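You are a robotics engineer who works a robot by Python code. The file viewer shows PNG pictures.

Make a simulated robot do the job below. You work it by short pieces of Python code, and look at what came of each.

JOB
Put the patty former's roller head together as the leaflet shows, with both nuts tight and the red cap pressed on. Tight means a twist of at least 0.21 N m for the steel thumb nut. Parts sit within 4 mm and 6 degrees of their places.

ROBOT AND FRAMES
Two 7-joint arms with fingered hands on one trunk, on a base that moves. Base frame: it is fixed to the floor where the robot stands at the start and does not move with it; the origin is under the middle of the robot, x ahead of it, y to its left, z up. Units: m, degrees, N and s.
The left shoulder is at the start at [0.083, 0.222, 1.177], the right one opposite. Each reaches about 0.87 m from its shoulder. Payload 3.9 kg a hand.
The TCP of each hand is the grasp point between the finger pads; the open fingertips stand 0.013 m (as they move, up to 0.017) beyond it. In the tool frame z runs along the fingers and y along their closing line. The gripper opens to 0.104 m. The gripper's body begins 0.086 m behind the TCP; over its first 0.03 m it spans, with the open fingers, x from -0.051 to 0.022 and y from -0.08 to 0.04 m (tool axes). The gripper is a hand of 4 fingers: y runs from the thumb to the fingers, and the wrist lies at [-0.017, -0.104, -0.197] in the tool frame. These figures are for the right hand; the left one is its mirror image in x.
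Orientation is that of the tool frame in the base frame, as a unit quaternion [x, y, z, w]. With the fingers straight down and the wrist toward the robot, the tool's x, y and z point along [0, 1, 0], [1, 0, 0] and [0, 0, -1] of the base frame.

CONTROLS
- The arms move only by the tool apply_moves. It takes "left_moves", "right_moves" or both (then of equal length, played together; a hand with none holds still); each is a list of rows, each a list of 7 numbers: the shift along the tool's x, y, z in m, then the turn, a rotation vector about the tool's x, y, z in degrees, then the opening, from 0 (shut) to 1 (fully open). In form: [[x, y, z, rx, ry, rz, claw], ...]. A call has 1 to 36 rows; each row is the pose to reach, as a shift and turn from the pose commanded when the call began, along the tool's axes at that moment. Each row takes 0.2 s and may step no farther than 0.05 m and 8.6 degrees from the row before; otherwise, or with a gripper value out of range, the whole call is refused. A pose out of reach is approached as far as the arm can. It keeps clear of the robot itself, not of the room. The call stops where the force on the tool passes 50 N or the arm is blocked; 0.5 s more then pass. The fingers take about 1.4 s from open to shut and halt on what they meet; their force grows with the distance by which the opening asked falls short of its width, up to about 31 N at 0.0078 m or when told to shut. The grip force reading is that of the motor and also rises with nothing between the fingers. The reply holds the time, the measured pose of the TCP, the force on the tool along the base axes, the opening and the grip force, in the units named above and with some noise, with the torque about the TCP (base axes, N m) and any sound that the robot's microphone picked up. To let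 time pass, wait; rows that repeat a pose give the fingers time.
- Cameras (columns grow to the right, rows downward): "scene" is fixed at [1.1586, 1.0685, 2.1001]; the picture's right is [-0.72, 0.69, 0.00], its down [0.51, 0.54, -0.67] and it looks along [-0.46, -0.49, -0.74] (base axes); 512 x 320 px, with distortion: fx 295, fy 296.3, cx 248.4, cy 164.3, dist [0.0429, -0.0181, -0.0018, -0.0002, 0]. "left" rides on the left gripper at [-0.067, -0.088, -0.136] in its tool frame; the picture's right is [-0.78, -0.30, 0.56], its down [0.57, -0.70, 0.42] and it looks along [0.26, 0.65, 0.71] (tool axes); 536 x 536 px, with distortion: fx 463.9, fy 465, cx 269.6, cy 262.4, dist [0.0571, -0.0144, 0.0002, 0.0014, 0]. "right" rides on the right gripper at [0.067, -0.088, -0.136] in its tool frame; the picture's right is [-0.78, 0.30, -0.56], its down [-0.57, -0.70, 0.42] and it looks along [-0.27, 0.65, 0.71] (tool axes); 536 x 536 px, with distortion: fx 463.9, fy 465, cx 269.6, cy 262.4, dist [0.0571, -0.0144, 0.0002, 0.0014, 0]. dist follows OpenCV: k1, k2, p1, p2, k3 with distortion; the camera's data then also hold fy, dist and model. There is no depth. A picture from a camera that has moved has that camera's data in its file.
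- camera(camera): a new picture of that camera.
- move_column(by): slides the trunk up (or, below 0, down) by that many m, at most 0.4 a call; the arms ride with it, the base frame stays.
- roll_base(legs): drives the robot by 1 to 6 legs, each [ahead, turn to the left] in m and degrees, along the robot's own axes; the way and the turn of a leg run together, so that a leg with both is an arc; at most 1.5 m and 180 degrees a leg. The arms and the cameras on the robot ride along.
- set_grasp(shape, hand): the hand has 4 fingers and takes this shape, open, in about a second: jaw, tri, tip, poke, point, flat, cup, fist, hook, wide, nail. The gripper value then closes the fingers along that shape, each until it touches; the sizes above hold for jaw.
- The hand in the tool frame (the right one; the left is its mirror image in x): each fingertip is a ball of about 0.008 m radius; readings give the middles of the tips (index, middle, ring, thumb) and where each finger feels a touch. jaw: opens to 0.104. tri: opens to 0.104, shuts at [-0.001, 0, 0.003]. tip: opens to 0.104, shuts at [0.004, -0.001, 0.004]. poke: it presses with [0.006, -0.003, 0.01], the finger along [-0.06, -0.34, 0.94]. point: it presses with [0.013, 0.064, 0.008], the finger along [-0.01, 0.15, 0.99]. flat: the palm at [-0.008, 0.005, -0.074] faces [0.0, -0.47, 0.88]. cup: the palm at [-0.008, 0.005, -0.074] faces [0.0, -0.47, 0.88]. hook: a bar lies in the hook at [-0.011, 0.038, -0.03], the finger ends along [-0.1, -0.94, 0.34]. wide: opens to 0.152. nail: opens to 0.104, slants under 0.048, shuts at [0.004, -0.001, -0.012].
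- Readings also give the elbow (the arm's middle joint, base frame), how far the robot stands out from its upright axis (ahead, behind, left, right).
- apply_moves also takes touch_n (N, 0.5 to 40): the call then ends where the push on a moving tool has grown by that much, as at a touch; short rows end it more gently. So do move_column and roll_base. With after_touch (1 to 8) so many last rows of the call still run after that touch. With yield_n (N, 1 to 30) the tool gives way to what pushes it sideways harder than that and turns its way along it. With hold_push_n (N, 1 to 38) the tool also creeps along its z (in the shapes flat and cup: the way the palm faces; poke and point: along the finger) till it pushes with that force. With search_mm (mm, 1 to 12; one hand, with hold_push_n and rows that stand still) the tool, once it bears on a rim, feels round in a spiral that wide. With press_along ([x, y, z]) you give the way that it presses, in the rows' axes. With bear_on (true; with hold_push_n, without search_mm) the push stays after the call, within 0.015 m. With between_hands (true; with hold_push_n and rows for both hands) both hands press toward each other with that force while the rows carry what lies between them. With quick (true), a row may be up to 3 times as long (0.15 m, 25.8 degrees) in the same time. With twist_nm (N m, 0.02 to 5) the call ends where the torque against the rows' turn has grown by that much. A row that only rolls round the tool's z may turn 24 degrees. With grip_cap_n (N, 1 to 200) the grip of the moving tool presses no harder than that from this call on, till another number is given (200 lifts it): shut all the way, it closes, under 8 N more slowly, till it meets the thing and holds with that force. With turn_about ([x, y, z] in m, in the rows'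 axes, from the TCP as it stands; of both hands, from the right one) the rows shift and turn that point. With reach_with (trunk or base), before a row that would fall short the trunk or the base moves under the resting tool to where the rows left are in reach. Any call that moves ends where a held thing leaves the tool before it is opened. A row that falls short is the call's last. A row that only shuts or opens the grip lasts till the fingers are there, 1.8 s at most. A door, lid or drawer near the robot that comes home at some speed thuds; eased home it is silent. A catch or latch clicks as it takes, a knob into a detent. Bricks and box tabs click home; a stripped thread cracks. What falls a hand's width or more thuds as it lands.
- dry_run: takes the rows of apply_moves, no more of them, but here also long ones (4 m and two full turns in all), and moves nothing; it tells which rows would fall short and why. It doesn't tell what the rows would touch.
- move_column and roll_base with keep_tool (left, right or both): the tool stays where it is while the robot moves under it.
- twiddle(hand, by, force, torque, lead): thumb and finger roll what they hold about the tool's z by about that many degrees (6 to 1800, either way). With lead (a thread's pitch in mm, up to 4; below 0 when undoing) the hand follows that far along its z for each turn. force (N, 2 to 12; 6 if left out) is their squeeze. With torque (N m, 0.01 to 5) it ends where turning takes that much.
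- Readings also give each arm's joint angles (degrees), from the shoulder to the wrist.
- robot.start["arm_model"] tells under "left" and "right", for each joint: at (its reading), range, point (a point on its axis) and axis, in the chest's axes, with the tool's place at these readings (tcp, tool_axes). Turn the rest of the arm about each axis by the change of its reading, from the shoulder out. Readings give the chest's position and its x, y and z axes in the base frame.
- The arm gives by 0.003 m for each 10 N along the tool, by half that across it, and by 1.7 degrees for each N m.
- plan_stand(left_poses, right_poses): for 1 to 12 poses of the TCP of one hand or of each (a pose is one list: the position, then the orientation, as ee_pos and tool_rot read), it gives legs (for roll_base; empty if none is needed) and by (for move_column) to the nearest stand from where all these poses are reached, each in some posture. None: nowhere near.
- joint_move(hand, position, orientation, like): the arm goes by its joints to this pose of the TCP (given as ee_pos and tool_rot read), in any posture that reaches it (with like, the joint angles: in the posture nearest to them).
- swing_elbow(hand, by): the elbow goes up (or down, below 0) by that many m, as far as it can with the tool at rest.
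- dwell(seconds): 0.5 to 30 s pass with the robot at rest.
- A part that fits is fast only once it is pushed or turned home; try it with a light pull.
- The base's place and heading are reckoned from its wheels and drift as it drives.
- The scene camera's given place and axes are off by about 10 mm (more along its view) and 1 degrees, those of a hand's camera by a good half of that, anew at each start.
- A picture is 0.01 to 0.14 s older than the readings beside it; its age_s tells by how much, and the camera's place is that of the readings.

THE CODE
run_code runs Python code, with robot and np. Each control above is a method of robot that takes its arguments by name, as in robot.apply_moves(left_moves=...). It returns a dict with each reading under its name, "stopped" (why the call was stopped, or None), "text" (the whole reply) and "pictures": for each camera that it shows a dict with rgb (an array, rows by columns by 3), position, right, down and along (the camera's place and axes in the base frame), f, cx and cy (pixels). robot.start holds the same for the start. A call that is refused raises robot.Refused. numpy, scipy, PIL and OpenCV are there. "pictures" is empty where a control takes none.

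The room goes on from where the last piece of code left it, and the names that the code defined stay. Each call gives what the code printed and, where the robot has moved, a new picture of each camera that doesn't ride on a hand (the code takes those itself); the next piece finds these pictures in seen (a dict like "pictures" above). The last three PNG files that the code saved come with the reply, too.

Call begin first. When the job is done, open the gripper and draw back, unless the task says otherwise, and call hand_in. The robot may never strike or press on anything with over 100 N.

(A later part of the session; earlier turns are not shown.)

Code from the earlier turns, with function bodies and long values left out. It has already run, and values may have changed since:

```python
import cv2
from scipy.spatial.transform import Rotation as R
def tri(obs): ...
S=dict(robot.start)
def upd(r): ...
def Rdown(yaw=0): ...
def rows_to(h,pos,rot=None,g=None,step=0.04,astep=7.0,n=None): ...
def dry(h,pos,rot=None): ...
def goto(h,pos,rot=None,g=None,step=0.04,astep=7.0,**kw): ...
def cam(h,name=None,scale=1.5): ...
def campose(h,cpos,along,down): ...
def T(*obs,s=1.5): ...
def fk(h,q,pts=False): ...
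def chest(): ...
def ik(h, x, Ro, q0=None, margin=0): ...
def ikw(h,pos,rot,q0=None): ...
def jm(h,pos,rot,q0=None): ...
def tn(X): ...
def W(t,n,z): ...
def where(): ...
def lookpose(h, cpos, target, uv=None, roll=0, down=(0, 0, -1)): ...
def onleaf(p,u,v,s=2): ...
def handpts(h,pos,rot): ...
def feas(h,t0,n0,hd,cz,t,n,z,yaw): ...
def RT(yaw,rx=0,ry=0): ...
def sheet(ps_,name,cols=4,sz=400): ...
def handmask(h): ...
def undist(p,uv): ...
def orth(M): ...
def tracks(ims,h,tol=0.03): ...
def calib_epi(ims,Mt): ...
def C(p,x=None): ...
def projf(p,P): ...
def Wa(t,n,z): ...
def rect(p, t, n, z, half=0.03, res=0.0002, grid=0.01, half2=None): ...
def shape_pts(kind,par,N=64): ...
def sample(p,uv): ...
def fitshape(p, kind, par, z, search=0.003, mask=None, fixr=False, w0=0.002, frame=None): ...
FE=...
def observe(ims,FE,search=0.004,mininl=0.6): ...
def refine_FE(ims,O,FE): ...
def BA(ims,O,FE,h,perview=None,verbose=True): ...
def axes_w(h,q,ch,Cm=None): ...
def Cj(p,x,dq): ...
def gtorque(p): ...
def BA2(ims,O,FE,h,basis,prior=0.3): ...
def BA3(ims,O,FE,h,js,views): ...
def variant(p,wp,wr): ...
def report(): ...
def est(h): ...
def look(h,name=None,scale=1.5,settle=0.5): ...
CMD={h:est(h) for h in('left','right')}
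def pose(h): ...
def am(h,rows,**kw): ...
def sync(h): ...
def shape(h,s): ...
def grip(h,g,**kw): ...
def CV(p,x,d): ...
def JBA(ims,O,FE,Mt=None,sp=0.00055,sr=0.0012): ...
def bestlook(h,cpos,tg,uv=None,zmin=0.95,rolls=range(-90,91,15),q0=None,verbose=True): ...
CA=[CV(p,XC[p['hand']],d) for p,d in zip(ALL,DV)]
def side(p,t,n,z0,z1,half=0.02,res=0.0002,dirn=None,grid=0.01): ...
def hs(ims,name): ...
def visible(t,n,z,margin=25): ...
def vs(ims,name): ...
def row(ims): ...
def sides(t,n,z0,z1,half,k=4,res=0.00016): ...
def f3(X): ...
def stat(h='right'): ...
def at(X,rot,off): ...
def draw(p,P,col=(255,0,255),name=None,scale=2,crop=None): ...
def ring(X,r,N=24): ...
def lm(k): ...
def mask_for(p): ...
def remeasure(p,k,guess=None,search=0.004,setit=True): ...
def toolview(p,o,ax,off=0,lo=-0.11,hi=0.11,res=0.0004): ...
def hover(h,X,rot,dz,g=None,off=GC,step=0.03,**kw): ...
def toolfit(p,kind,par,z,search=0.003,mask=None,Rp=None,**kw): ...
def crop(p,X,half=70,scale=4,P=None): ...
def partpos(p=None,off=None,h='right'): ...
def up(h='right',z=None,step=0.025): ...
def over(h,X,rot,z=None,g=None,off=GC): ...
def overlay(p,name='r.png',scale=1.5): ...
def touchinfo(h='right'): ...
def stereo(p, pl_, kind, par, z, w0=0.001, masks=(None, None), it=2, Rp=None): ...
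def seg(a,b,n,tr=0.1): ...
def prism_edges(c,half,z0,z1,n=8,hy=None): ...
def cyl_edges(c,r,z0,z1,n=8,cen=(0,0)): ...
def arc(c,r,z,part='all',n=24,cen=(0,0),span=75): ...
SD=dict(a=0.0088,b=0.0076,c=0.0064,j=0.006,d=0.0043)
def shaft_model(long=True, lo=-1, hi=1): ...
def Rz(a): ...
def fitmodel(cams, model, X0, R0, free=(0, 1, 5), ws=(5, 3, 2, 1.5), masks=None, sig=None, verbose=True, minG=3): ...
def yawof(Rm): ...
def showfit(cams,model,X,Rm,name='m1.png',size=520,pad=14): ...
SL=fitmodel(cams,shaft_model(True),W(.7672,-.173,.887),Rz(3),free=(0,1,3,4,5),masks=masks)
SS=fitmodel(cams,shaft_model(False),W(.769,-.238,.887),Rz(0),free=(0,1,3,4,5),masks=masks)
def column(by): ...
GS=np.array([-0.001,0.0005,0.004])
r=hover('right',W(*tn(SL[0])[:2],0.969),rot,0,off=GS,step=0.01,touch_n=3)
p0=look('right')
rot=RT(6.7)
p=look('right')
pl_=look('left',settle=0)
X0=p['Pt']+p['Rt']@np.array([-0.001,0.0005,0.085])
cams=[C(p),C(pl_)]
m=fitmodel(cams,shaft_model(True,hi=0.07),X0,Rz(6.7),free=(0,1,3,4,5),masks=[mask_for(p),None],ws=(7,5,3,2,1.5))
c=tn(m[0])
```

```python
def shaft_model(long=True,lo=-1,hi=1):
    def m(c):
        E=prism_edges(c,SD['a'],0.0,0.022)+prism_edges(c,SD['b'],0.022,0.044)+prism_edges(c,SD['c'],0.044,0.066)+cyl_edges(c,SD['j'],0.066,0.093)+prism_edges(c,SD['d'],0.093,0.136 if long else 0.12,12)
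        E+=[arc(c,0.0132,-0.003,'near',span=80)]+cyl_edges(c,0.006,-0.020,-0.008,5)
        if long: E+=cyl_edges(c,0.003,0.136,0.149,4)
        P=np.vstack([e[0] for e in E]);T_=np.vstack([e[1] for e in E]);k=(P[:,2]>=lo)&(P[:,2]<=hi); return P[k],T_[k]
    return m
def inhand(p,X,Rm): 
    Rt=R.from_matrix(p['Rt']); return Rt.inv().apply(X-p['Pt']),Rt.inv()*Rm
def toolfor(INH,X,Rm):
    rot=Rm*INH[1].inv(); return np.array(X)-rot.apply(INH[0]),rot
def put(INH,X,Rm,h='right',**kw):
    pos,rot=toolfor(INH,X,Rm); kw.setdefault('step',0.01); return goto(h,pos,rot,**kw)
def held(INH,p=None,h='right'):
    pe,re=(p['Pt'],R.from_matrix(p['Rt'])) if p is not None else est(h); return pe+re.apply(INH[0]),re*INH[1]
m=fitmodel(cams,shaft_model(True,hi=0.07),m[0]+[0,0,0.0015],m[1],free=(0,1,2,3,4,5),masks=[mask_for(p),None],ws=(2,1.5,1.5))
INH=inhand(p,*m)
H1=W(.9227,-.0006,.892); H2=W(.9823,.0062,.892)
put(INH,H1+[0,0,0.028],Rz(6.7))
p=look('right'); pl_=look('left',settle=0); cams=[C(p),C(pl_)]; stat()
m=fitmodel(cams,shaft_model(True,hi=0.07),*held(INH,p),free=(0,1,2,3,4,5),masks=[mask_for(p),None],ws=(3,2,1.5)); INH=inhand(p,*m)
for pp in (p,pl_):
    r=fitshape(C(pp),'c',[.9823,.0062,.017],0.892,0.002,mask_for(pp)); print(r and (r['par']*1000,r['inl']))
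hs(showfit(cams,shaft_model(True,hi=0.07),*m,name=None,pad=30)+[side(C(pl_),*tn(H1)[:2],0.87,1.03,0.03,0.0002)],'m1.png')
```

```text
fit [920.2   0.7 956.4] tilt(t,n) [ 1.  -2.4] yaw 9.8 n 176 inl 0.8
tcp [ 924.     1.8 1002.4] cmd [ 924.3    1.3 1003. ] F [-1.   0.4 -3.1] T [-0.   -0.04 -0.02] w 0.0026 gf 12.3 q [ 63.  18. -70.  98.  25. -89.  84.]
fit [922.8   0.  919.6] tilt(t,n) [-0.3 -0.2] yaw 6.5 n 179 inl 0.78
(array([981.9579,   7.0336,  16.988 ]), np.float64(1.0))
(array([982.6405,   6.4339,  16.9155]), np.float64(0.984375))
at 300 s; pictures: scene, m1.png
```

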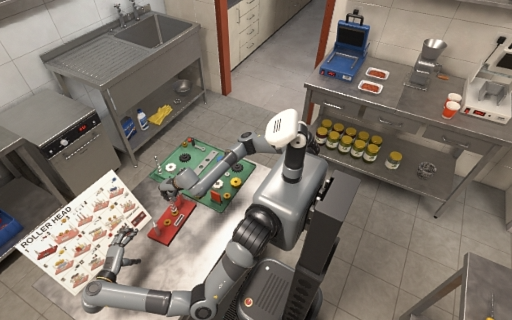

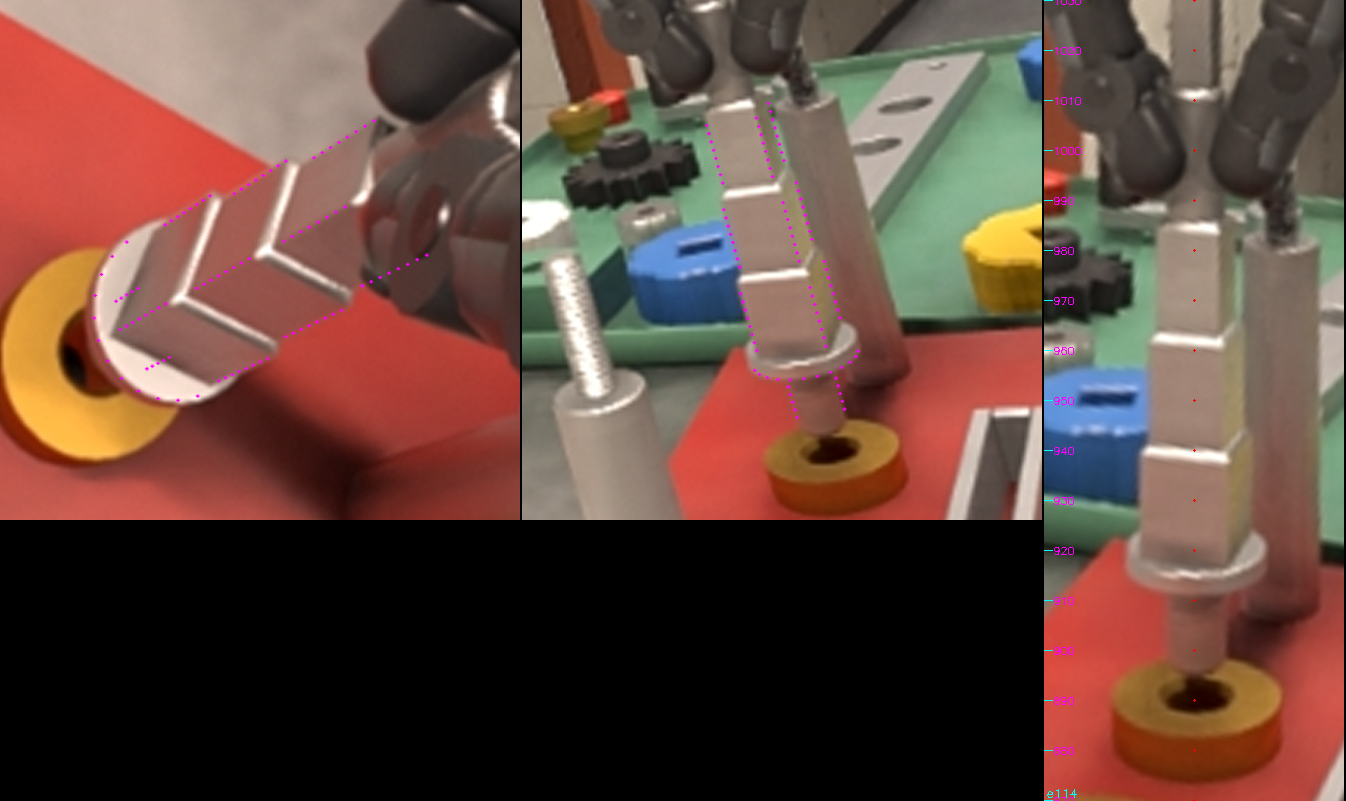

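```python
r=goto('right',CMD['right'][0]+[0,0,-0.027],step=0.003,touch_n=3); stat(); print(f3(held(INH)[0]))
p=look('right'); pl_=look('left',settle=0); cams=[C(p),C(pl_)]
m=fitmodel(cams,shaft_model(True,lo=-0.004,hi=0.07),*held(INH,p),free=(0,1,2,3,4,5),masks=[mask_for(p),None],ws=(3,2,1.5))
hs(showfit(cams,shaft_model(True,hi=0.07),*m,name=None,pad=30)+[side(C(pl_),*tn(H1)[:2],0.87,1.03,0.03,0.0002)],'m1.png')
```

```text
STOP: stopped in row 10 (right hand): the force on the tool changed by as much as was asked; the commanded pose now lies on the row's line, as far along as the tool got
tcp [924.6   1.6 977.5] cmd [924.6   1.6 977.5] F [-0.8  0.8 -0.4] T [-0.   -0.01  0.  ] w 0.0026 gf 11.9 q [ 61.  18. -72.  96.  23. -86.  85.]
[923.   -0.1 894.5]
fit [923.5   0.7 897.7] tilt(t,n) [-0.3 -0.7] yaw 5.2 n 156 inl 0.8
at 305 s; pictures: scene, m1.png
```

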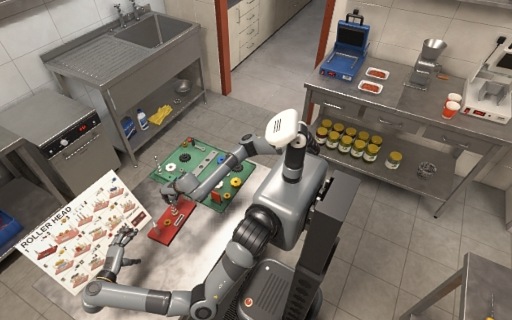

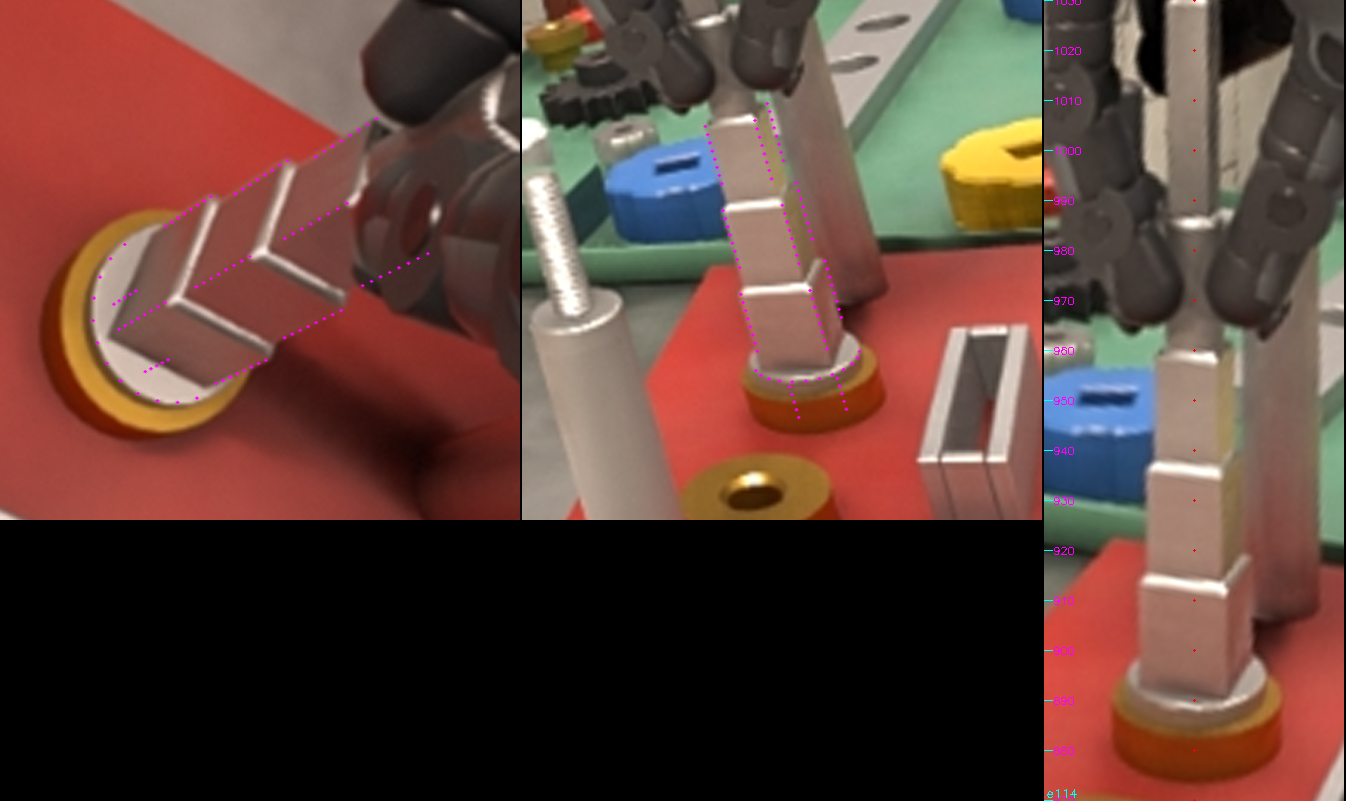

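```python
grip('right',0.33); goto('right',CMD['right'][0]+[0,0,0.09],step=0.012); up(z=1.10)
p=look('right'); pl_=look('left',settle=0); cams=[C(p),C(pl_)]
ZC=0.8948
S1=fitmodel(cams,shaft_model(True,lo=-0.004),W(.9227,-.0006,ZC),Rz(6),free=(0,1,3,4,5),masks=[mask_for(p),None],ws=(4,3,2,1.5))
ims=showfit(cams,shaft_model(True,lo=-0.004),*S1,name=None,pad=30)
rot=RT(1.2); over('right',SS[0],rot,z=1.10,g=0.33)
hover('right',W(*tn(SS[0])[:2],1.03),rot,0,step=0.015)
p=look('right'); stat()
m=fitmodel([C(p)],shaft_model(False,lo=0),*SS,free=(0,1,5),masks=[mask_for(p)])
hs(ims+showfit([C(p)],shaft_model(False,lo=0),*SS,name=None,pad=60),'m1.png')
```

```text
fit [922.5  -0.  894.8] tilt(t,n) [-0.2 -0.4] yaw 7.1 n 288 inl 0.75
tcp [ 768.6 -238.  1034.5] cmd [ 769.7 -237.4 1034. ] F [-0.6 -0.2  0.5] T [ 0.01 -0.03 -0.01] w 0.0332 gf 0.0 q [ 74.  18. -58.  49.  43. -64.  48.]
fit [ 767.7 -237.7  887. ] tilt(t,n) [ 0.1 -0. ] yaw 1.1 n 124 inl 0.63
at 317 s; pictures: scene, m1.png
```

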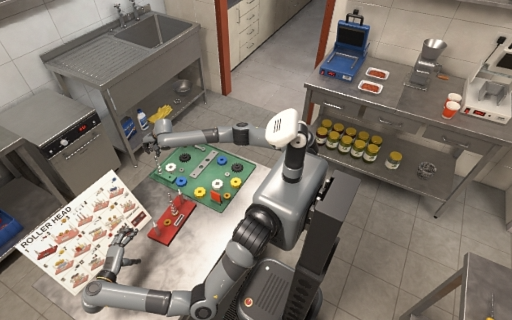

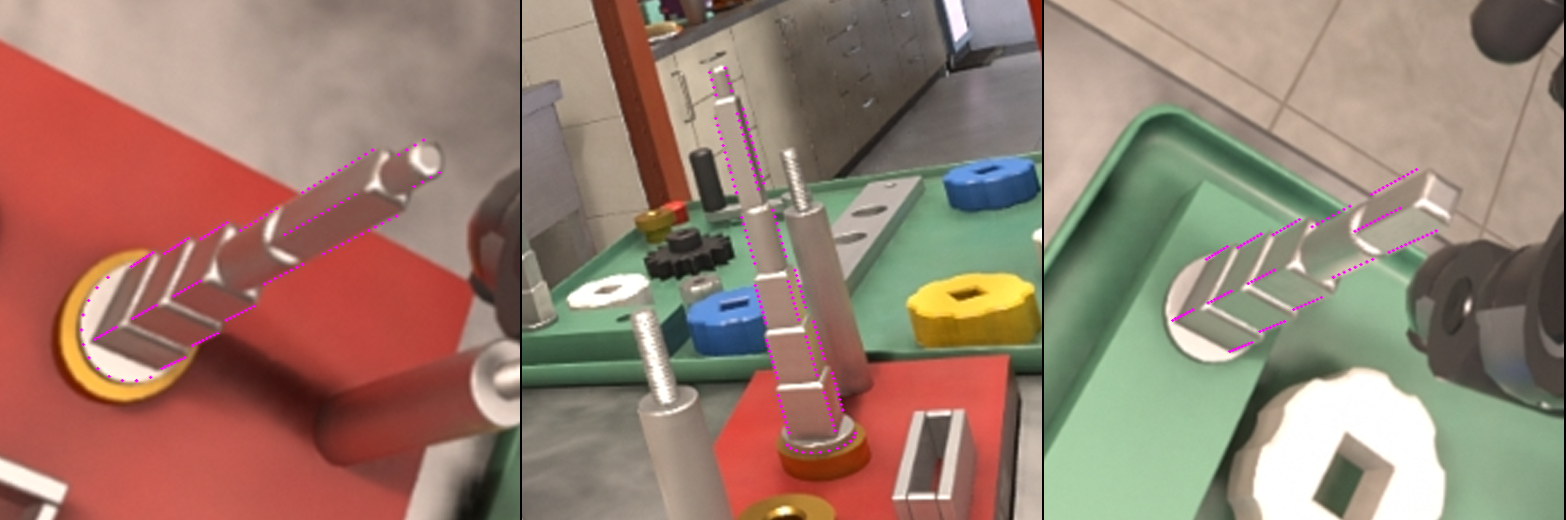

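```python
r=hover('right',W(0.7683,-0.2375,0.969),rot,0,off=GS,step=0.01,touch_n=3); stat()
assert not r['stopped']
grip('right',0.0,grip_cap_n=12); upd(robot.dwell(seconds=1)); stat(); print(touchinfo())
goto('right',CMD['right'][0]+[0,0,0.03],step=0.005); stat()
up(z=1.16,step=0.02); rot=RT(6.7)
goto('right',W(0.88,-0.04,1.16),rot,step=0.03)
over('right',H2,rot,z=1.16,off=GS)
hover('right',H2,rot,0.165,off=GS,step=0.02)
p=look('right'); pl_=look('left',settle=0); stat()
X0=p['Pt']+p['Rt']@np.array([-0.001,0.0005,0.0845]); cams=[C(p),C(pl_)]
mod=shaft_model(False,hi=0.07)
m=fitmodel(cams,mod,X0,Rz(6.7),free=(0,1,3,4,5),masks=[mask_for(p),None],ws=(7,5,3,2,1.5)); INH=inhand(p,*m)
c=tn(m[0]); hs(showfit(cams,mod,*m,name=None,pad=30)+[side(C(pl_),c[0],c[1],0.87,1.08,0.03,0.00025)],'m1.png')
```

```text
tcp [ 769.6 -237.9  973.7] cmd [ 769.4 -237.3  973.2] F [-0.8 -0.4 -0.1] T [0. 0. 0.] w 0.0332 gf 0.1 q [ 72.  14. -62.  43.  42. -56.  49.]
tcp [ 769.8 -238.   973.8] cmd [ 769.5 -237.5  973.4] F [ 0.3  1.  -0.2] T [-0.02 -0.02  0.  ] w 0.0 gf 8.7 q [ 72.  14. -62.  43.  42. -56.  49.]
['right_fingertips: [[0.0074, 0.0056, 0.0045], [-0.0108, 0.0074, 0.0027], [-0.0295, -0.0066, -0.0635], [-0.0012, -0.0121, 0.0028]]', 'right_touch: [[0.0025, 0.004, 0.0051], [-0.0073, 0.0044, 0.0027], -, [-0.0013, -0.0063, 0.0036]]']
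tcp [ 769.3 -238.1 1003.2] cmd [ 769.5 -237.5 1003.4] F [ 0.2 -0.1 -2.5] T [ 0.01  0.01 -0.02] w 0.0 gf 12.0 q [ 73.  16. -60.  46.  43. -60.  49.]
tcp [ 984.2    7.3 1061.6] cmd [ 983.2    6.8 1061. ] F [ 0.2  0.3 -2.2] T [-0.05  0.   -0.02] w 0.0 gf 11.7 q [ 76.  12. -69.  90.  38. -90.  83.]
fit [979.2   9.8 977.2] tilt(t,n) [ 1.3 -2.9] yaw 7.0 n 171 inl 0.74
at 334 s; pictures: scene, m1.png
```

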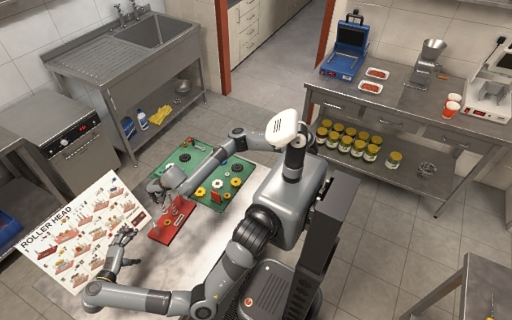

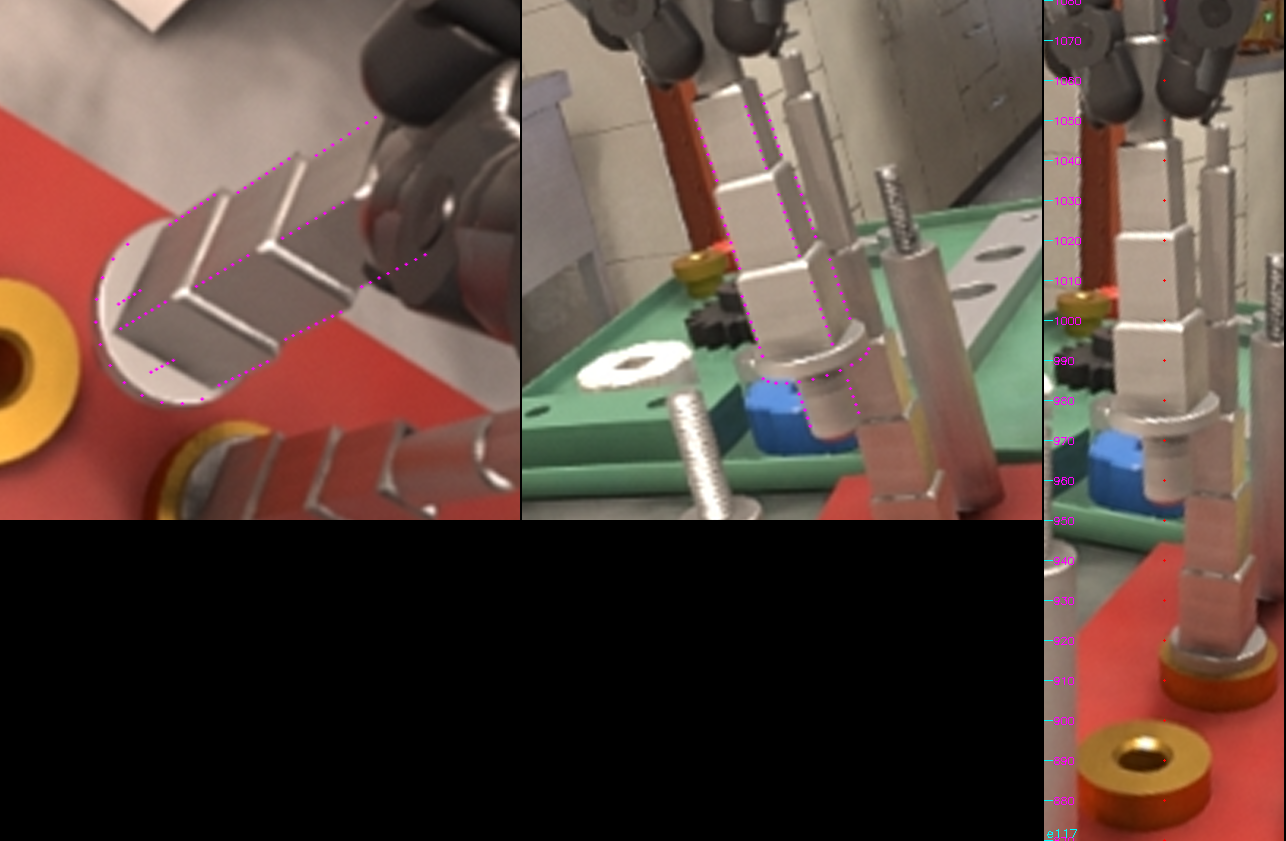

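```python
put(INH,H2+[0,0,0.06],Rz(6.7)); put(INH,H2+[0,0,0.028],Rz(6.7),touch_n=3)
p=look('right'); pl_=look('left',settle=0); cams=[C(p),C(pl_)]; stat()
m=fitmodel(cams,mod,*held(INH,p),free=(0,1,3,4,5),masks=[mask_for(p),None],ws=(3,2,1.5)); INH=inhand(p,*m)
im=side(C(pl_),*tn(H2)[:2],0.87,1.03,0.03,0.0002)
err=tn(m[0]+m[1].apply([0,0,-0.02])-H2)[:2]; print(err)
if np.linalg.norm(err)<0.0013:
    r=goto('right',CMD['right'][0]+W(-err[0]*.7,-err[1]*.7,-0.028),step=0.003,touch_n=3); stat(); print(f3(held(INH)[0]))
pl_=look('left')
hs([im,side(C(pl_),*tn(H2)[:2],0.87,1.03,0.03,0.0002)],'m1.png')
```

```text
tcp [ 984.2    7.8 1005.5] cmd [ 984.6    7.8 1004.9] F [ 0.3 -0.1 -2. ] T [ 0.02 -0.01 -0.01] w 0.0 gf 11.4 q [ 71.  12. -76.  90.  31. -84.  88.]
fit [983.3   4.9 921. ] tilt(t,n) [-1.8  2.1] yaw 10.5 n 176 inl 0.78
[ 0.0016 -0.002 ]
at 340 s; pictures: scene, m1.png
```

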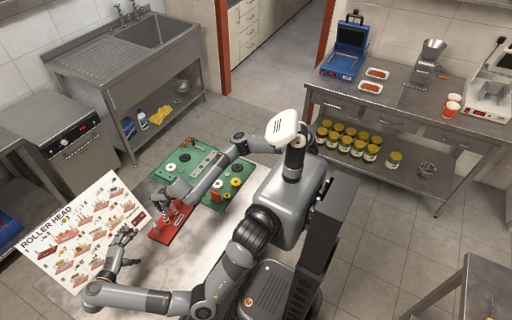

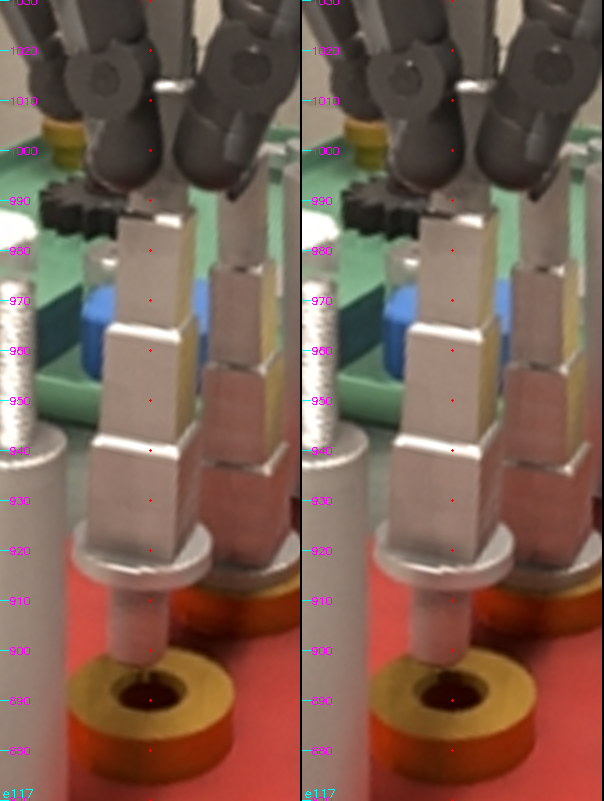

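```python
print(touchinfo())
for it in range(3):
    put(INH,H2+[0,0,0.026],Rz(7))
    p=look('right',settle=0); pl_=look('left',settle=0); cams=[C(p),C(pl_)]
    m=fitmodel(cams,mod,*held(INH,p),free=(0,1,3,4,5),masks=[mask_for(p),None],ws=(4,3,2,1.5)); INH=inhand(p,*m)
    err=tn(m[0]+m[1].apply([0,0,-0.02])-H2)[:2]; print(err,touchinfo())
    if np.linalg.norm(err)<0.0015:
        r=goto('right',CMD['right'][0]+W(-err[0]*.7,-err[1]*.7,-0.026),step=0.004,touch_n=3); stat(); print(f3(held(INH)[0])); break
im=side(C(pl_),*tn(H2)[:2],0.87,1.03,0.03,0.0002)
pl_=look('left')
hs([im,side(C(pl_),*tn(H2)[:2],0.87,1.03,0.03,0.0002)],'m1.png')
```

```text
['right_fingertips: [[0.0062, 0.0034, 0.0042], [-0.0111, 0.0071, 0.003], [-0.0299, -0.0037, -0.0639], [-0.0007, -0.013, 0.0024]]', 'right_touch: [[0.0023, 0.0014, 0.0042], [-0.0069, 0.0041, 0.004], -, [-0.0011, -0.0071, 0.0036]]']
fit [980.1   5.6 917.5] tilt(t,n) [0.8 0.3] yaw 1.6 n 173 inl 0.75
[-0.0025 -0.0008] ['right_fingertips: [[0.0071, 0.004, 0.0044], [-0.0111, 0.0071, 0.003], [-0.0299, -0.0037, -0.0639], [0.0004, -0.0125, 0.003]]', 'right_touch: [[0.002, 0.0019, 0.0047], [-0.0073, 0.0026, 0.0047], -, [-0.0007, -0.006, 0.0021]]']
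fit [983.2   7.5 918.6] tilt(t,n) [-0.7 -0.7] yaw 9.0 n 174 inl 0.79
[0.0011 0.0016] ['right_fingertips: [[0.0071, 0.004, 0.0044], [-0.0114, 0.0075, 0.0037], [-0.0299, -0.0037, -0.0639], [-0.0019, -0.0118, 0.0023]]', 'right_touch: [[0.0028, 0.0023, 0.0044], [-0.0075, 0.0042, 0.0045], -, [-0.0006, -0.0066, 0.0032]]']
fit [982.1   5.1 918.1] tilt(t,n) [0.3 0.6] yaw 7.6 n 177 inl 0.75
[-0.0003 -0.0013] ['right_fingertips: [[0.0071, 0.004, 0.0044], [-0.0114, 0.0075, 0.0037], [-0.0299, -0.0037, -0.0639], [-0.0019, -0.0118, 0.0023]]', 'right_touch: [[0.0026, 0.0021, 0.0037], [-0.0069, 0.0046, 0.0049], -, [-0.0017, -0.0066, 0.0034]]']
tcp [985.3   6.3 977.4] cmd [985.6   6.8 976.8] F [ 0.1 -0.   1.5] T [-0.01  0.   -0.01] w 0.0 gf 12.1 q [ 70.  10. -77.  86.  31. -83.  86.]
[982.    5.8 892.8]
at 348 s; pictures: scene, m1.png
```

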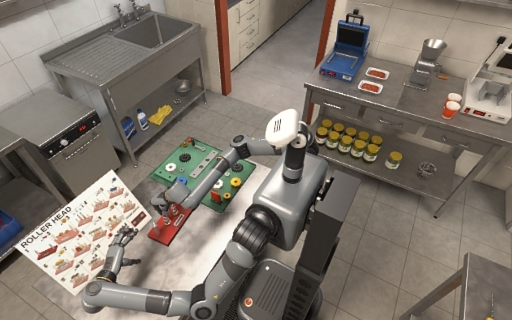

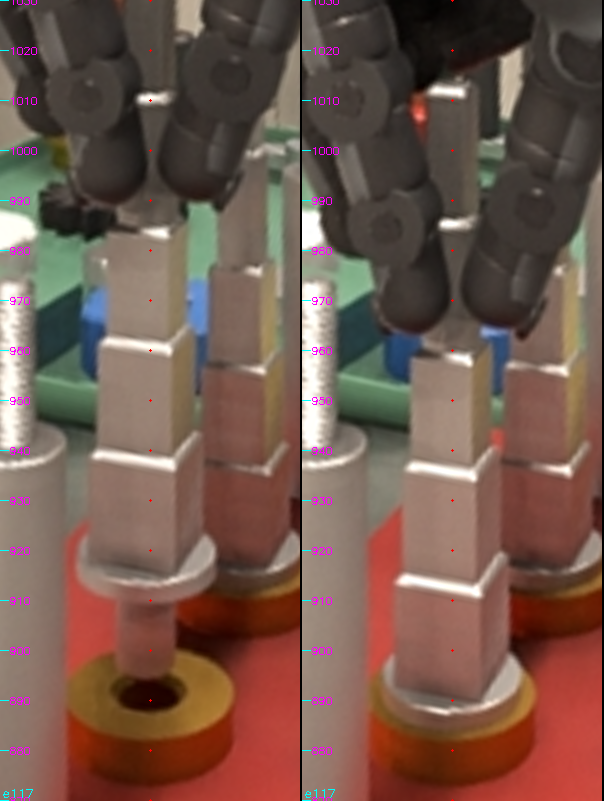

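```python
grip('right',0.33); goto('right',CMD['right'][0]+[0,0,0.07],step=0.012); up(z=1.10)
def twoviews():
    p=look('right'); pl_=look('left',settle=0); return p,pl_
goto('right',W(0.90,0.0,1.10),RT(20))
p,pl_=twoviews(); cams=[C(p),C(pl_)]
S1=fitmodel(cams,shaft_model(True,lo=-0.004),*S1,free=(0,1,3,4,5),masks=[mask_for(p),None],ws=(4,3,2,1.5))
S2=fitmodel(cams,shaft_model(False,lo=-0.004),W(.9823,.0062,ZC),Rz(7),free=(0,1,3,4,5),masks=[mask_for(p),None],ws=(4,3,2,1.5))
vs([row(showfit(cams,shaft_model(True,lo=-0.004),*S1,name=None,pad=30)),row(showfit(cams,shaft_model(False,lo=-0.004),*S2,name=None,pad=30))],'m1.png')
```

```text
fit [923.4  -0.2 894.8] tilt(t,n) [-0.  -0.2] yaw 6.4 n 288 inl 0.72
fit [982.1   6.2 894.8] tilt(t,n) [ 0.1 -0. ] yaw 7.9 n 249 inl 0.82
at 356 s; pictures: scene, m1.png
```

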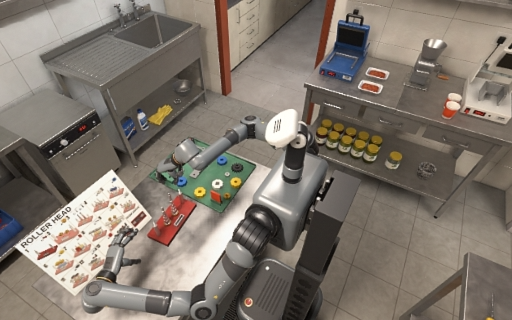

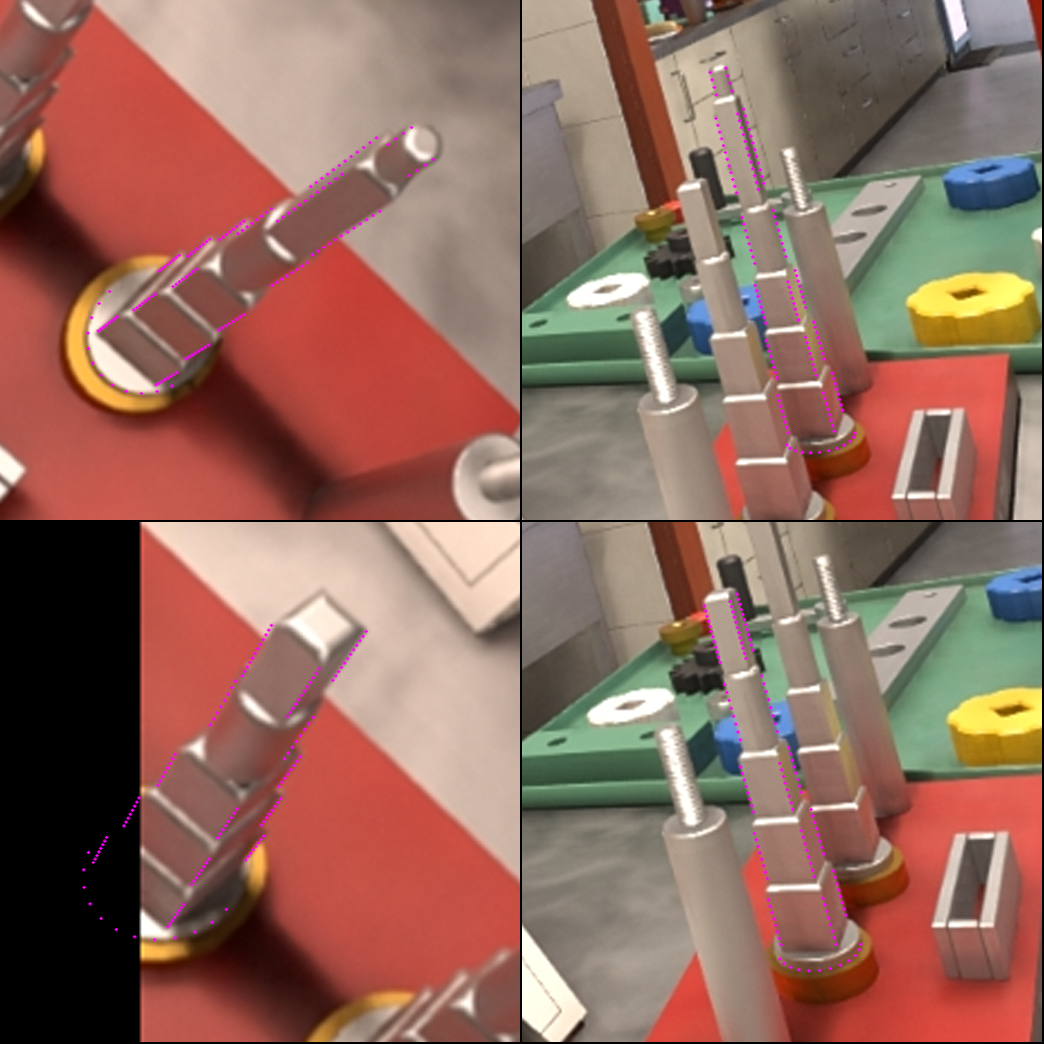

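```python
rot=RT(29); over('right',lm('white1'),rot,z=1.10,g=0.72)
hover('right',lm('white1'),rot,0.07,step=0.02)
p=look('right'); stat(); r=remeasure(p,'white1'); 
t,n=FE['white1'][1][:2]
hs([overlay(p,None),rect(C(p),t,n,0.8848,0.035,0.0001,0.01)],'m1.png')
hs([rect(CA[i],*FE[k][1][:2],0.8848,0.035,0.00015,0.01) for k,i in (('yel1',22),('blue2',2),('white2',7))],'m2.png')
```

```text
tcp [670.3  68.4 958. ] cmd [670.6  67.8 958.6] F [ 0.6  0.2 -0.5] T [-0.02  0.01 -0.01] w 0.0768 gf 0.0 q [ 27.  68. -52. 134.  34. -59.  47.]
white1 [669.5  68.1   9.2] [28.9] inl 1.0 shift [-0.3  1. ]
at 362 s; pictures: scene, m1.png, m2.png
```

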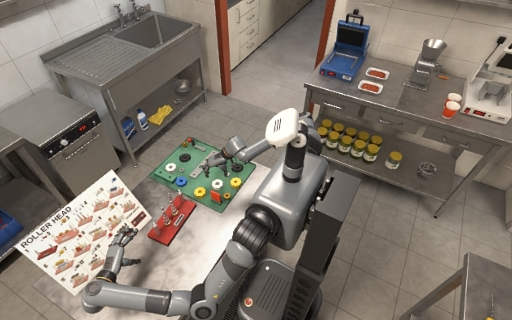

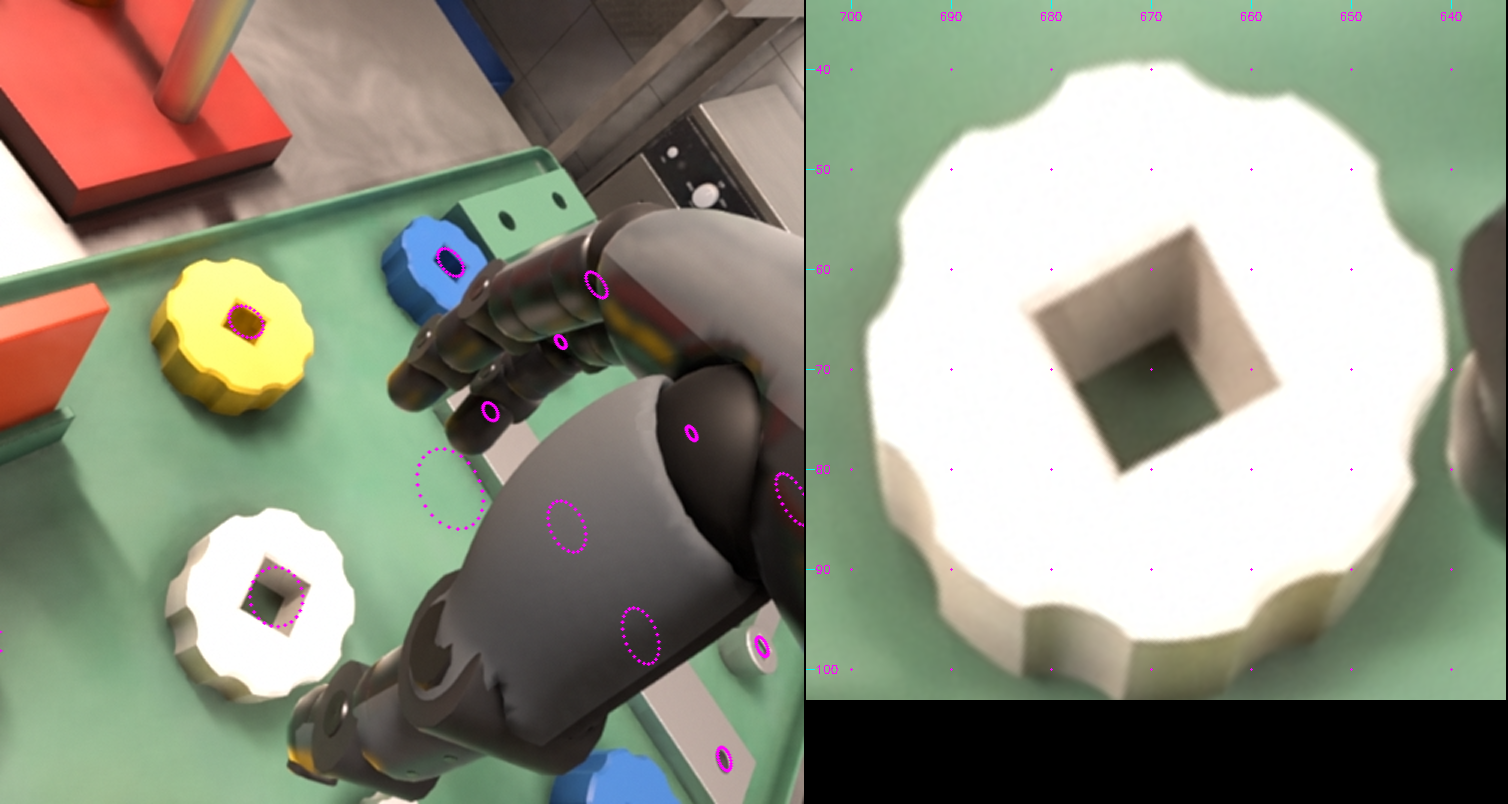

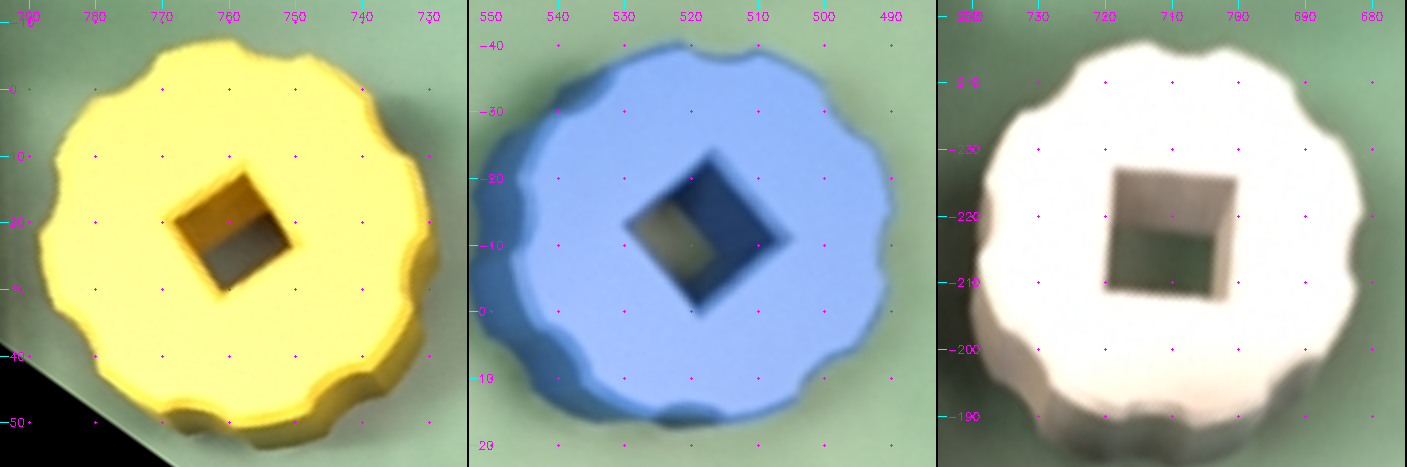

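```python
GR=np.array([-0.0005,0.0005,0.004])
def roller_model(hh):
    def m(c):
        E=[]
        for k in range(4):
            Q=R.from_euler('z',90*k,degrees=True); nr=Q.apply([1,0,0])
            near=(c[:2]@nr[:2])>hh
            # near side: top rim of chamfer hides the wall ; far side: chamfer/wall edge
            a,b=(hh+0.0006,0) if near else (hh,-0.0008)
            P,T_=seg([a,-a,b],[a,a,b],8,0.18); E.append((Q.apply(P),Q.apply(T_)))
        for k in range(8):
            a=np.radians(22.5+45*k+np.linspace(-8,8,4)); nr=np.c_[np.cos(a),np.sin(a),0*a]; tg=np.c_[-np.sin(a),np.cos(a),0*a]
            facing=(c[:2]@nr[1,:2]-0.029)/np.linalg.norm(c[:2]-0.029*nr[1,:2])
            if facing>0.25: E.append((0.029*nr+[0,0,-0.0192],tg))
            if facing<-0.15: E.append((0.0283*nr+[0,0,0.0],tg))
        return np.vstack([e[0] for e in E]),np.vstack([e[1] for e in E])
    return m
def pickround(k,yaw,dz=-0.006,cap=15,off=GR):
    rot=RT(yaw)
    r=hover('right',lm(k),rot,dz,off=off,step=0.01,touch_n=3); stat(); assert not r['stopped']
    pb=look('right')
    grip('right',0.0,grip_cap_n=cap); upd(robot.dwell(seconds=1)); stat(); print(touchinfo())
    goto('right',CMD['right'][0]+[0,0,0.03],step=0.008); return pb
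pb=pickround('white1',29)
INH=inhand(pb,lm('white1'),Rz(FE['white1'][1][3])); print(INH[0])
up(z=1.10); put(INH,W(0.90,0.06,1.09),Rz(7.9),step=0.03); put(INH,W(.9821,.0062,1.09),Rz(7.9),step=0.02);put(INH,W(.9821,.0062,1.045),Rz(7.9),step=0.015)
p,pl_=twoviews(); cams=[C(p),C(pl_)]; mod=roller_model(0.0091)
m=fitmodel(cams,mod,*held(INH,p),free=range(6),masks=[mask_for(p),None],ws=(5,3,2,1.5))
hs(showfit(cams,mod,*m,name=None,pad=25)+[side(C(pl_),.9821,.0062,0.97,1.07,0.045,0.0002)],'m1.png')
```

```text
tcp [669.4  70.2 884. ] cmd [669.6  69.2 883.2] F [ 0.2  1.  -0.3] T [-0.    0.02  0.01] w 0.0768 gf 0.1 q [ 22.  63. -58. 126.  24. -52.  48.]
tcp [669.2  70.1 884.1] cmd [669.5  69.5 883.5] F [-0.1  0.  -0.5] T [0.02 0.03 0.03] w 0.0479 gf 14.8 q [ 22.  63. -58. 126.  24. -52.  48.]
['right_fingertips: [[0.0088, 0.0288, 0.0039], [-0.0109, 0.0292, 0.0044], [-0.0302, -0.0048, -0.0637], [0.0, -0.0375, 0.0031]]', 'right_touch: [[0.0078, 0.0243, 0.0047], [-0.009, 0.0239, 0.0038], -, [0.0001, -0.0317, 0.0028]]']
[-0.0004  0.0015 -0.0008]
fit [ 983.     8.1 1046.3] tilt(t,n) [1.7 1.3] yaw 6.6 n 73 inl 0.71
at 380 s; pictures: scene, m1.png
```

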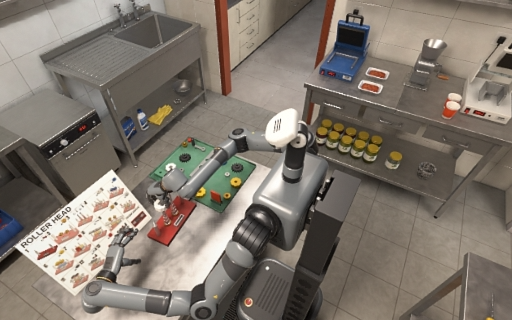

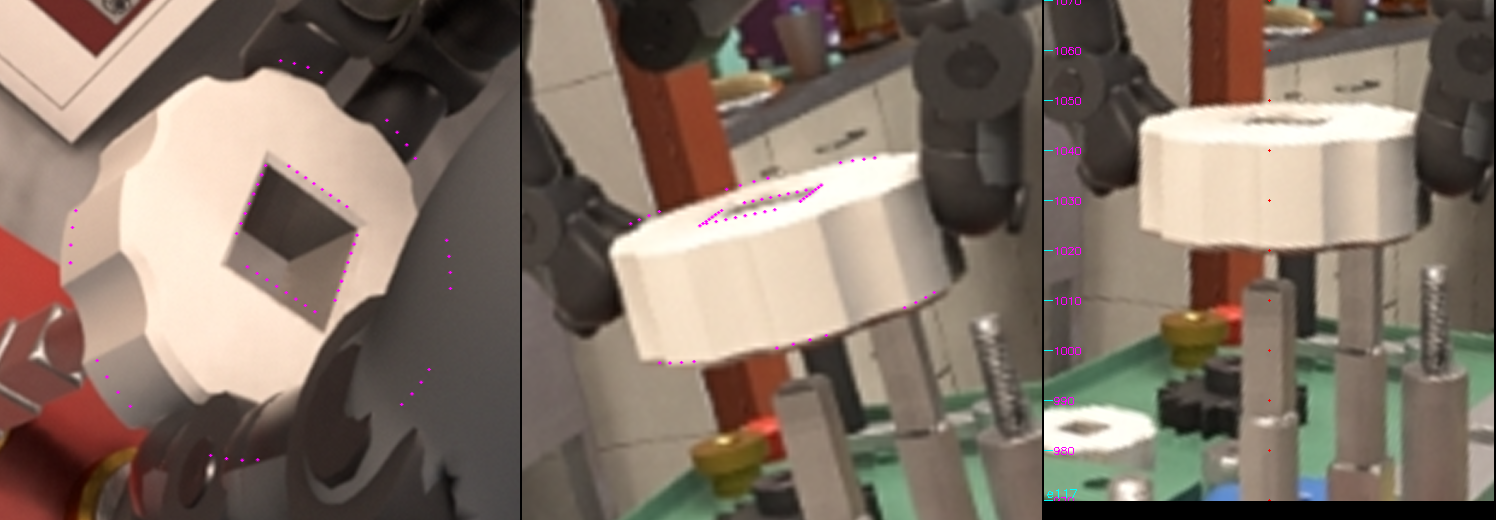

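```python
RH=0.021
def roller_model(hh,hole=True):
    def m(c):
        E=[]; el=np.degrees(np.arctan2(c[2],np.hypot(c[0],c[1])))
        for k in range(4):
            if not hole or el<25: break
            Q=R.from_euler('z',90*k,degrees=True); nr=Q.apply([1,0,0]); near=(c[:2]@nr[:2])>hh
            a,b=(hh+0.0004,-0.0004) if near else (hh,-0.0008)
            P,T_=seg([a,-a,b],[a,a,b],10,0.18); E.append((Q.apply(P),Q.apply(T_)))
        for k in range(8):
            a=np.radians(22.5+45*k+np.linspace(-8,8,5)); nr=np.c_[np.cos(a),np.sin(a),0*a]; tg=np.c_[-np.sin(a),np.cos(a),0*a]
            facing=(c[:2]@nr[2,:2]-0.029)/np.linalg.norm(c[:2]-0.029*nr[2,:2])
            if facing>0.25: E.append((0.0287*nr+[0,0,-RH+0.0004],tg))
            if facing<-0.15 and el>3: E.append((0.0287*nr+[0,0,-0.0004],tg))
            if facing>0.3:
                for s in(-11.2,11.2):
                    b=np.radians(22.5+45*k+s); E.append(seg([.029*np.cos(b),.029*np.sin(b),-RH],[.029*np.cos(b),.029*np.sin(b),0],5,0.2))
        return np.vstack([e[0] for e in E]),np.vstack([e[1] for e in E])
    return m
def roller_inhand(p,pl_,hh,INH0,free=range(6)):
    z=INH0[0][2]; r=toolfit(p,'s',[INH0[0][0],INH0[0][1]-0.003,hh,0],z,search=0.005,mask=None,w0=0.0012); print('sq',r['par'],r['inl'])
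    X0=p['Pt']+p['Rt']@np.r_[r['par'][:2],z]; R0=R.from_matrix(p['Rt'])*R.from_euler('z',r['par'][3],degrees=True)*R.from_euler('x',180,degrees=True)
    cams=[C(p),C(pl_)]; mod=roller_model(hh)
    m=fitmodel(cams,mod,X0,R0,free=free,masks=[mask_for(p)|sqmask(p,X0),None],ws=(3,2,1.5)); return m,showfit(cams,mod,*m,name=None,pad=25)
def sqmask(p,X0,r=0.0135):
    m=np.zeros((536,536),np.uint8); cv2.fillPoly(m,[projf(C(p),ring(X0,r)).astype(np.int32)],255); return m
m,ims=roller_inhand(p,pl_,0.0091,INH); hs(ims,'m1.png')
```

```text
sq [-0.0009 -0.0026  0.0094  0.9851] 1.0
fit [ 983.    10.4 1046.9] tilt(t,n) [ 0.8 -0.1] yaw 6.4 n 125 inl 0.89
at 380 s; pictures: m1.png
```

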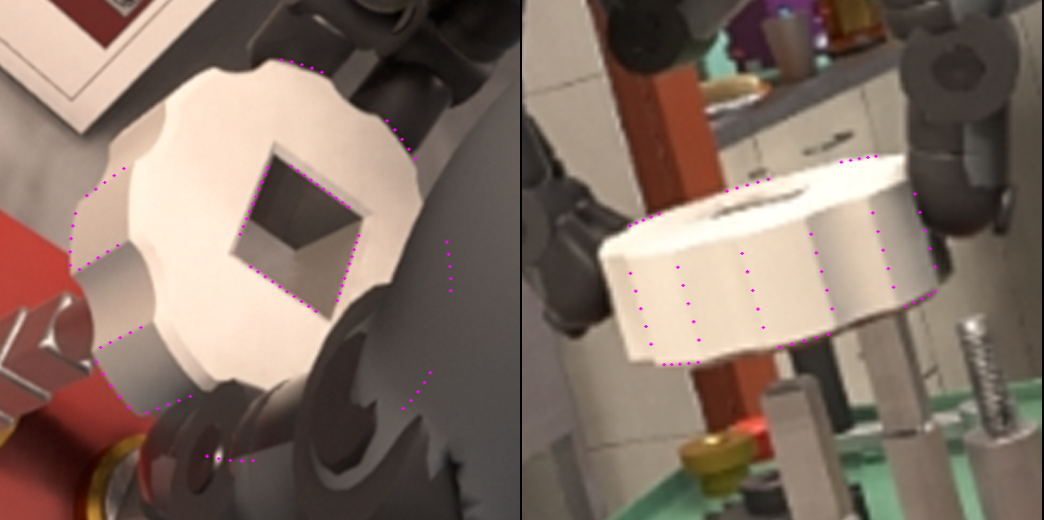

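```python
INH=inhand(p,*m)
A2=W(.9822,.0062,0); A1=W(.9229,-.0004,0); Z=lambda z: np.array([0,0,z])
put(INH,A2+Z(1.04),Rz(7.9),step=0.005)
put(INH,A2+Z(0.99),Rz(7.9),step=0.005,touch_n=3)
p,pl_=twoviews(); cams=[C(p),C(pl_)]; mod=roller_model(0.0091,hole=False); stat()
m=fitmodel(cams,mod,*held(INH,p),free=range(6),masks=[mask_for(p),None],ws=(2,1.5,1.5))
s=fitmodel(cams,shaft_model(False,lo=-0.004,hi=0.062),*S2,free=(0,1,5),masks=[mask_for(p),None],ws=(2,1.5,1.5))
hs(showfit(cams,mod,*m,name=None,pad=45)+[side(C(pl_),.9821,.0062,0.88,1.04,0.045,0.0003)],'m1.png')
```

```text
tcp [984.2   2.3 987.4] cmd [983.4   2.7 986.9] F [ 0.7  0.4 -0.9] T [ 0.01  0.01 -0.04] w 0.0466 gf 14.8 q [ 71.  12. -76.  87.  34. -80.  84.]
fit [983.3   5.6 990.7] tilt(t,n) [-0.4 -0.9] yaw 8.6 n 89 inl 0.7
fit [981.7   6.  894.8] tilt(t,n) [ 0.1 -0. ] yaw 7.0 n 150 inl 0.73
at 386 s; pictures: scene, m1.png
```

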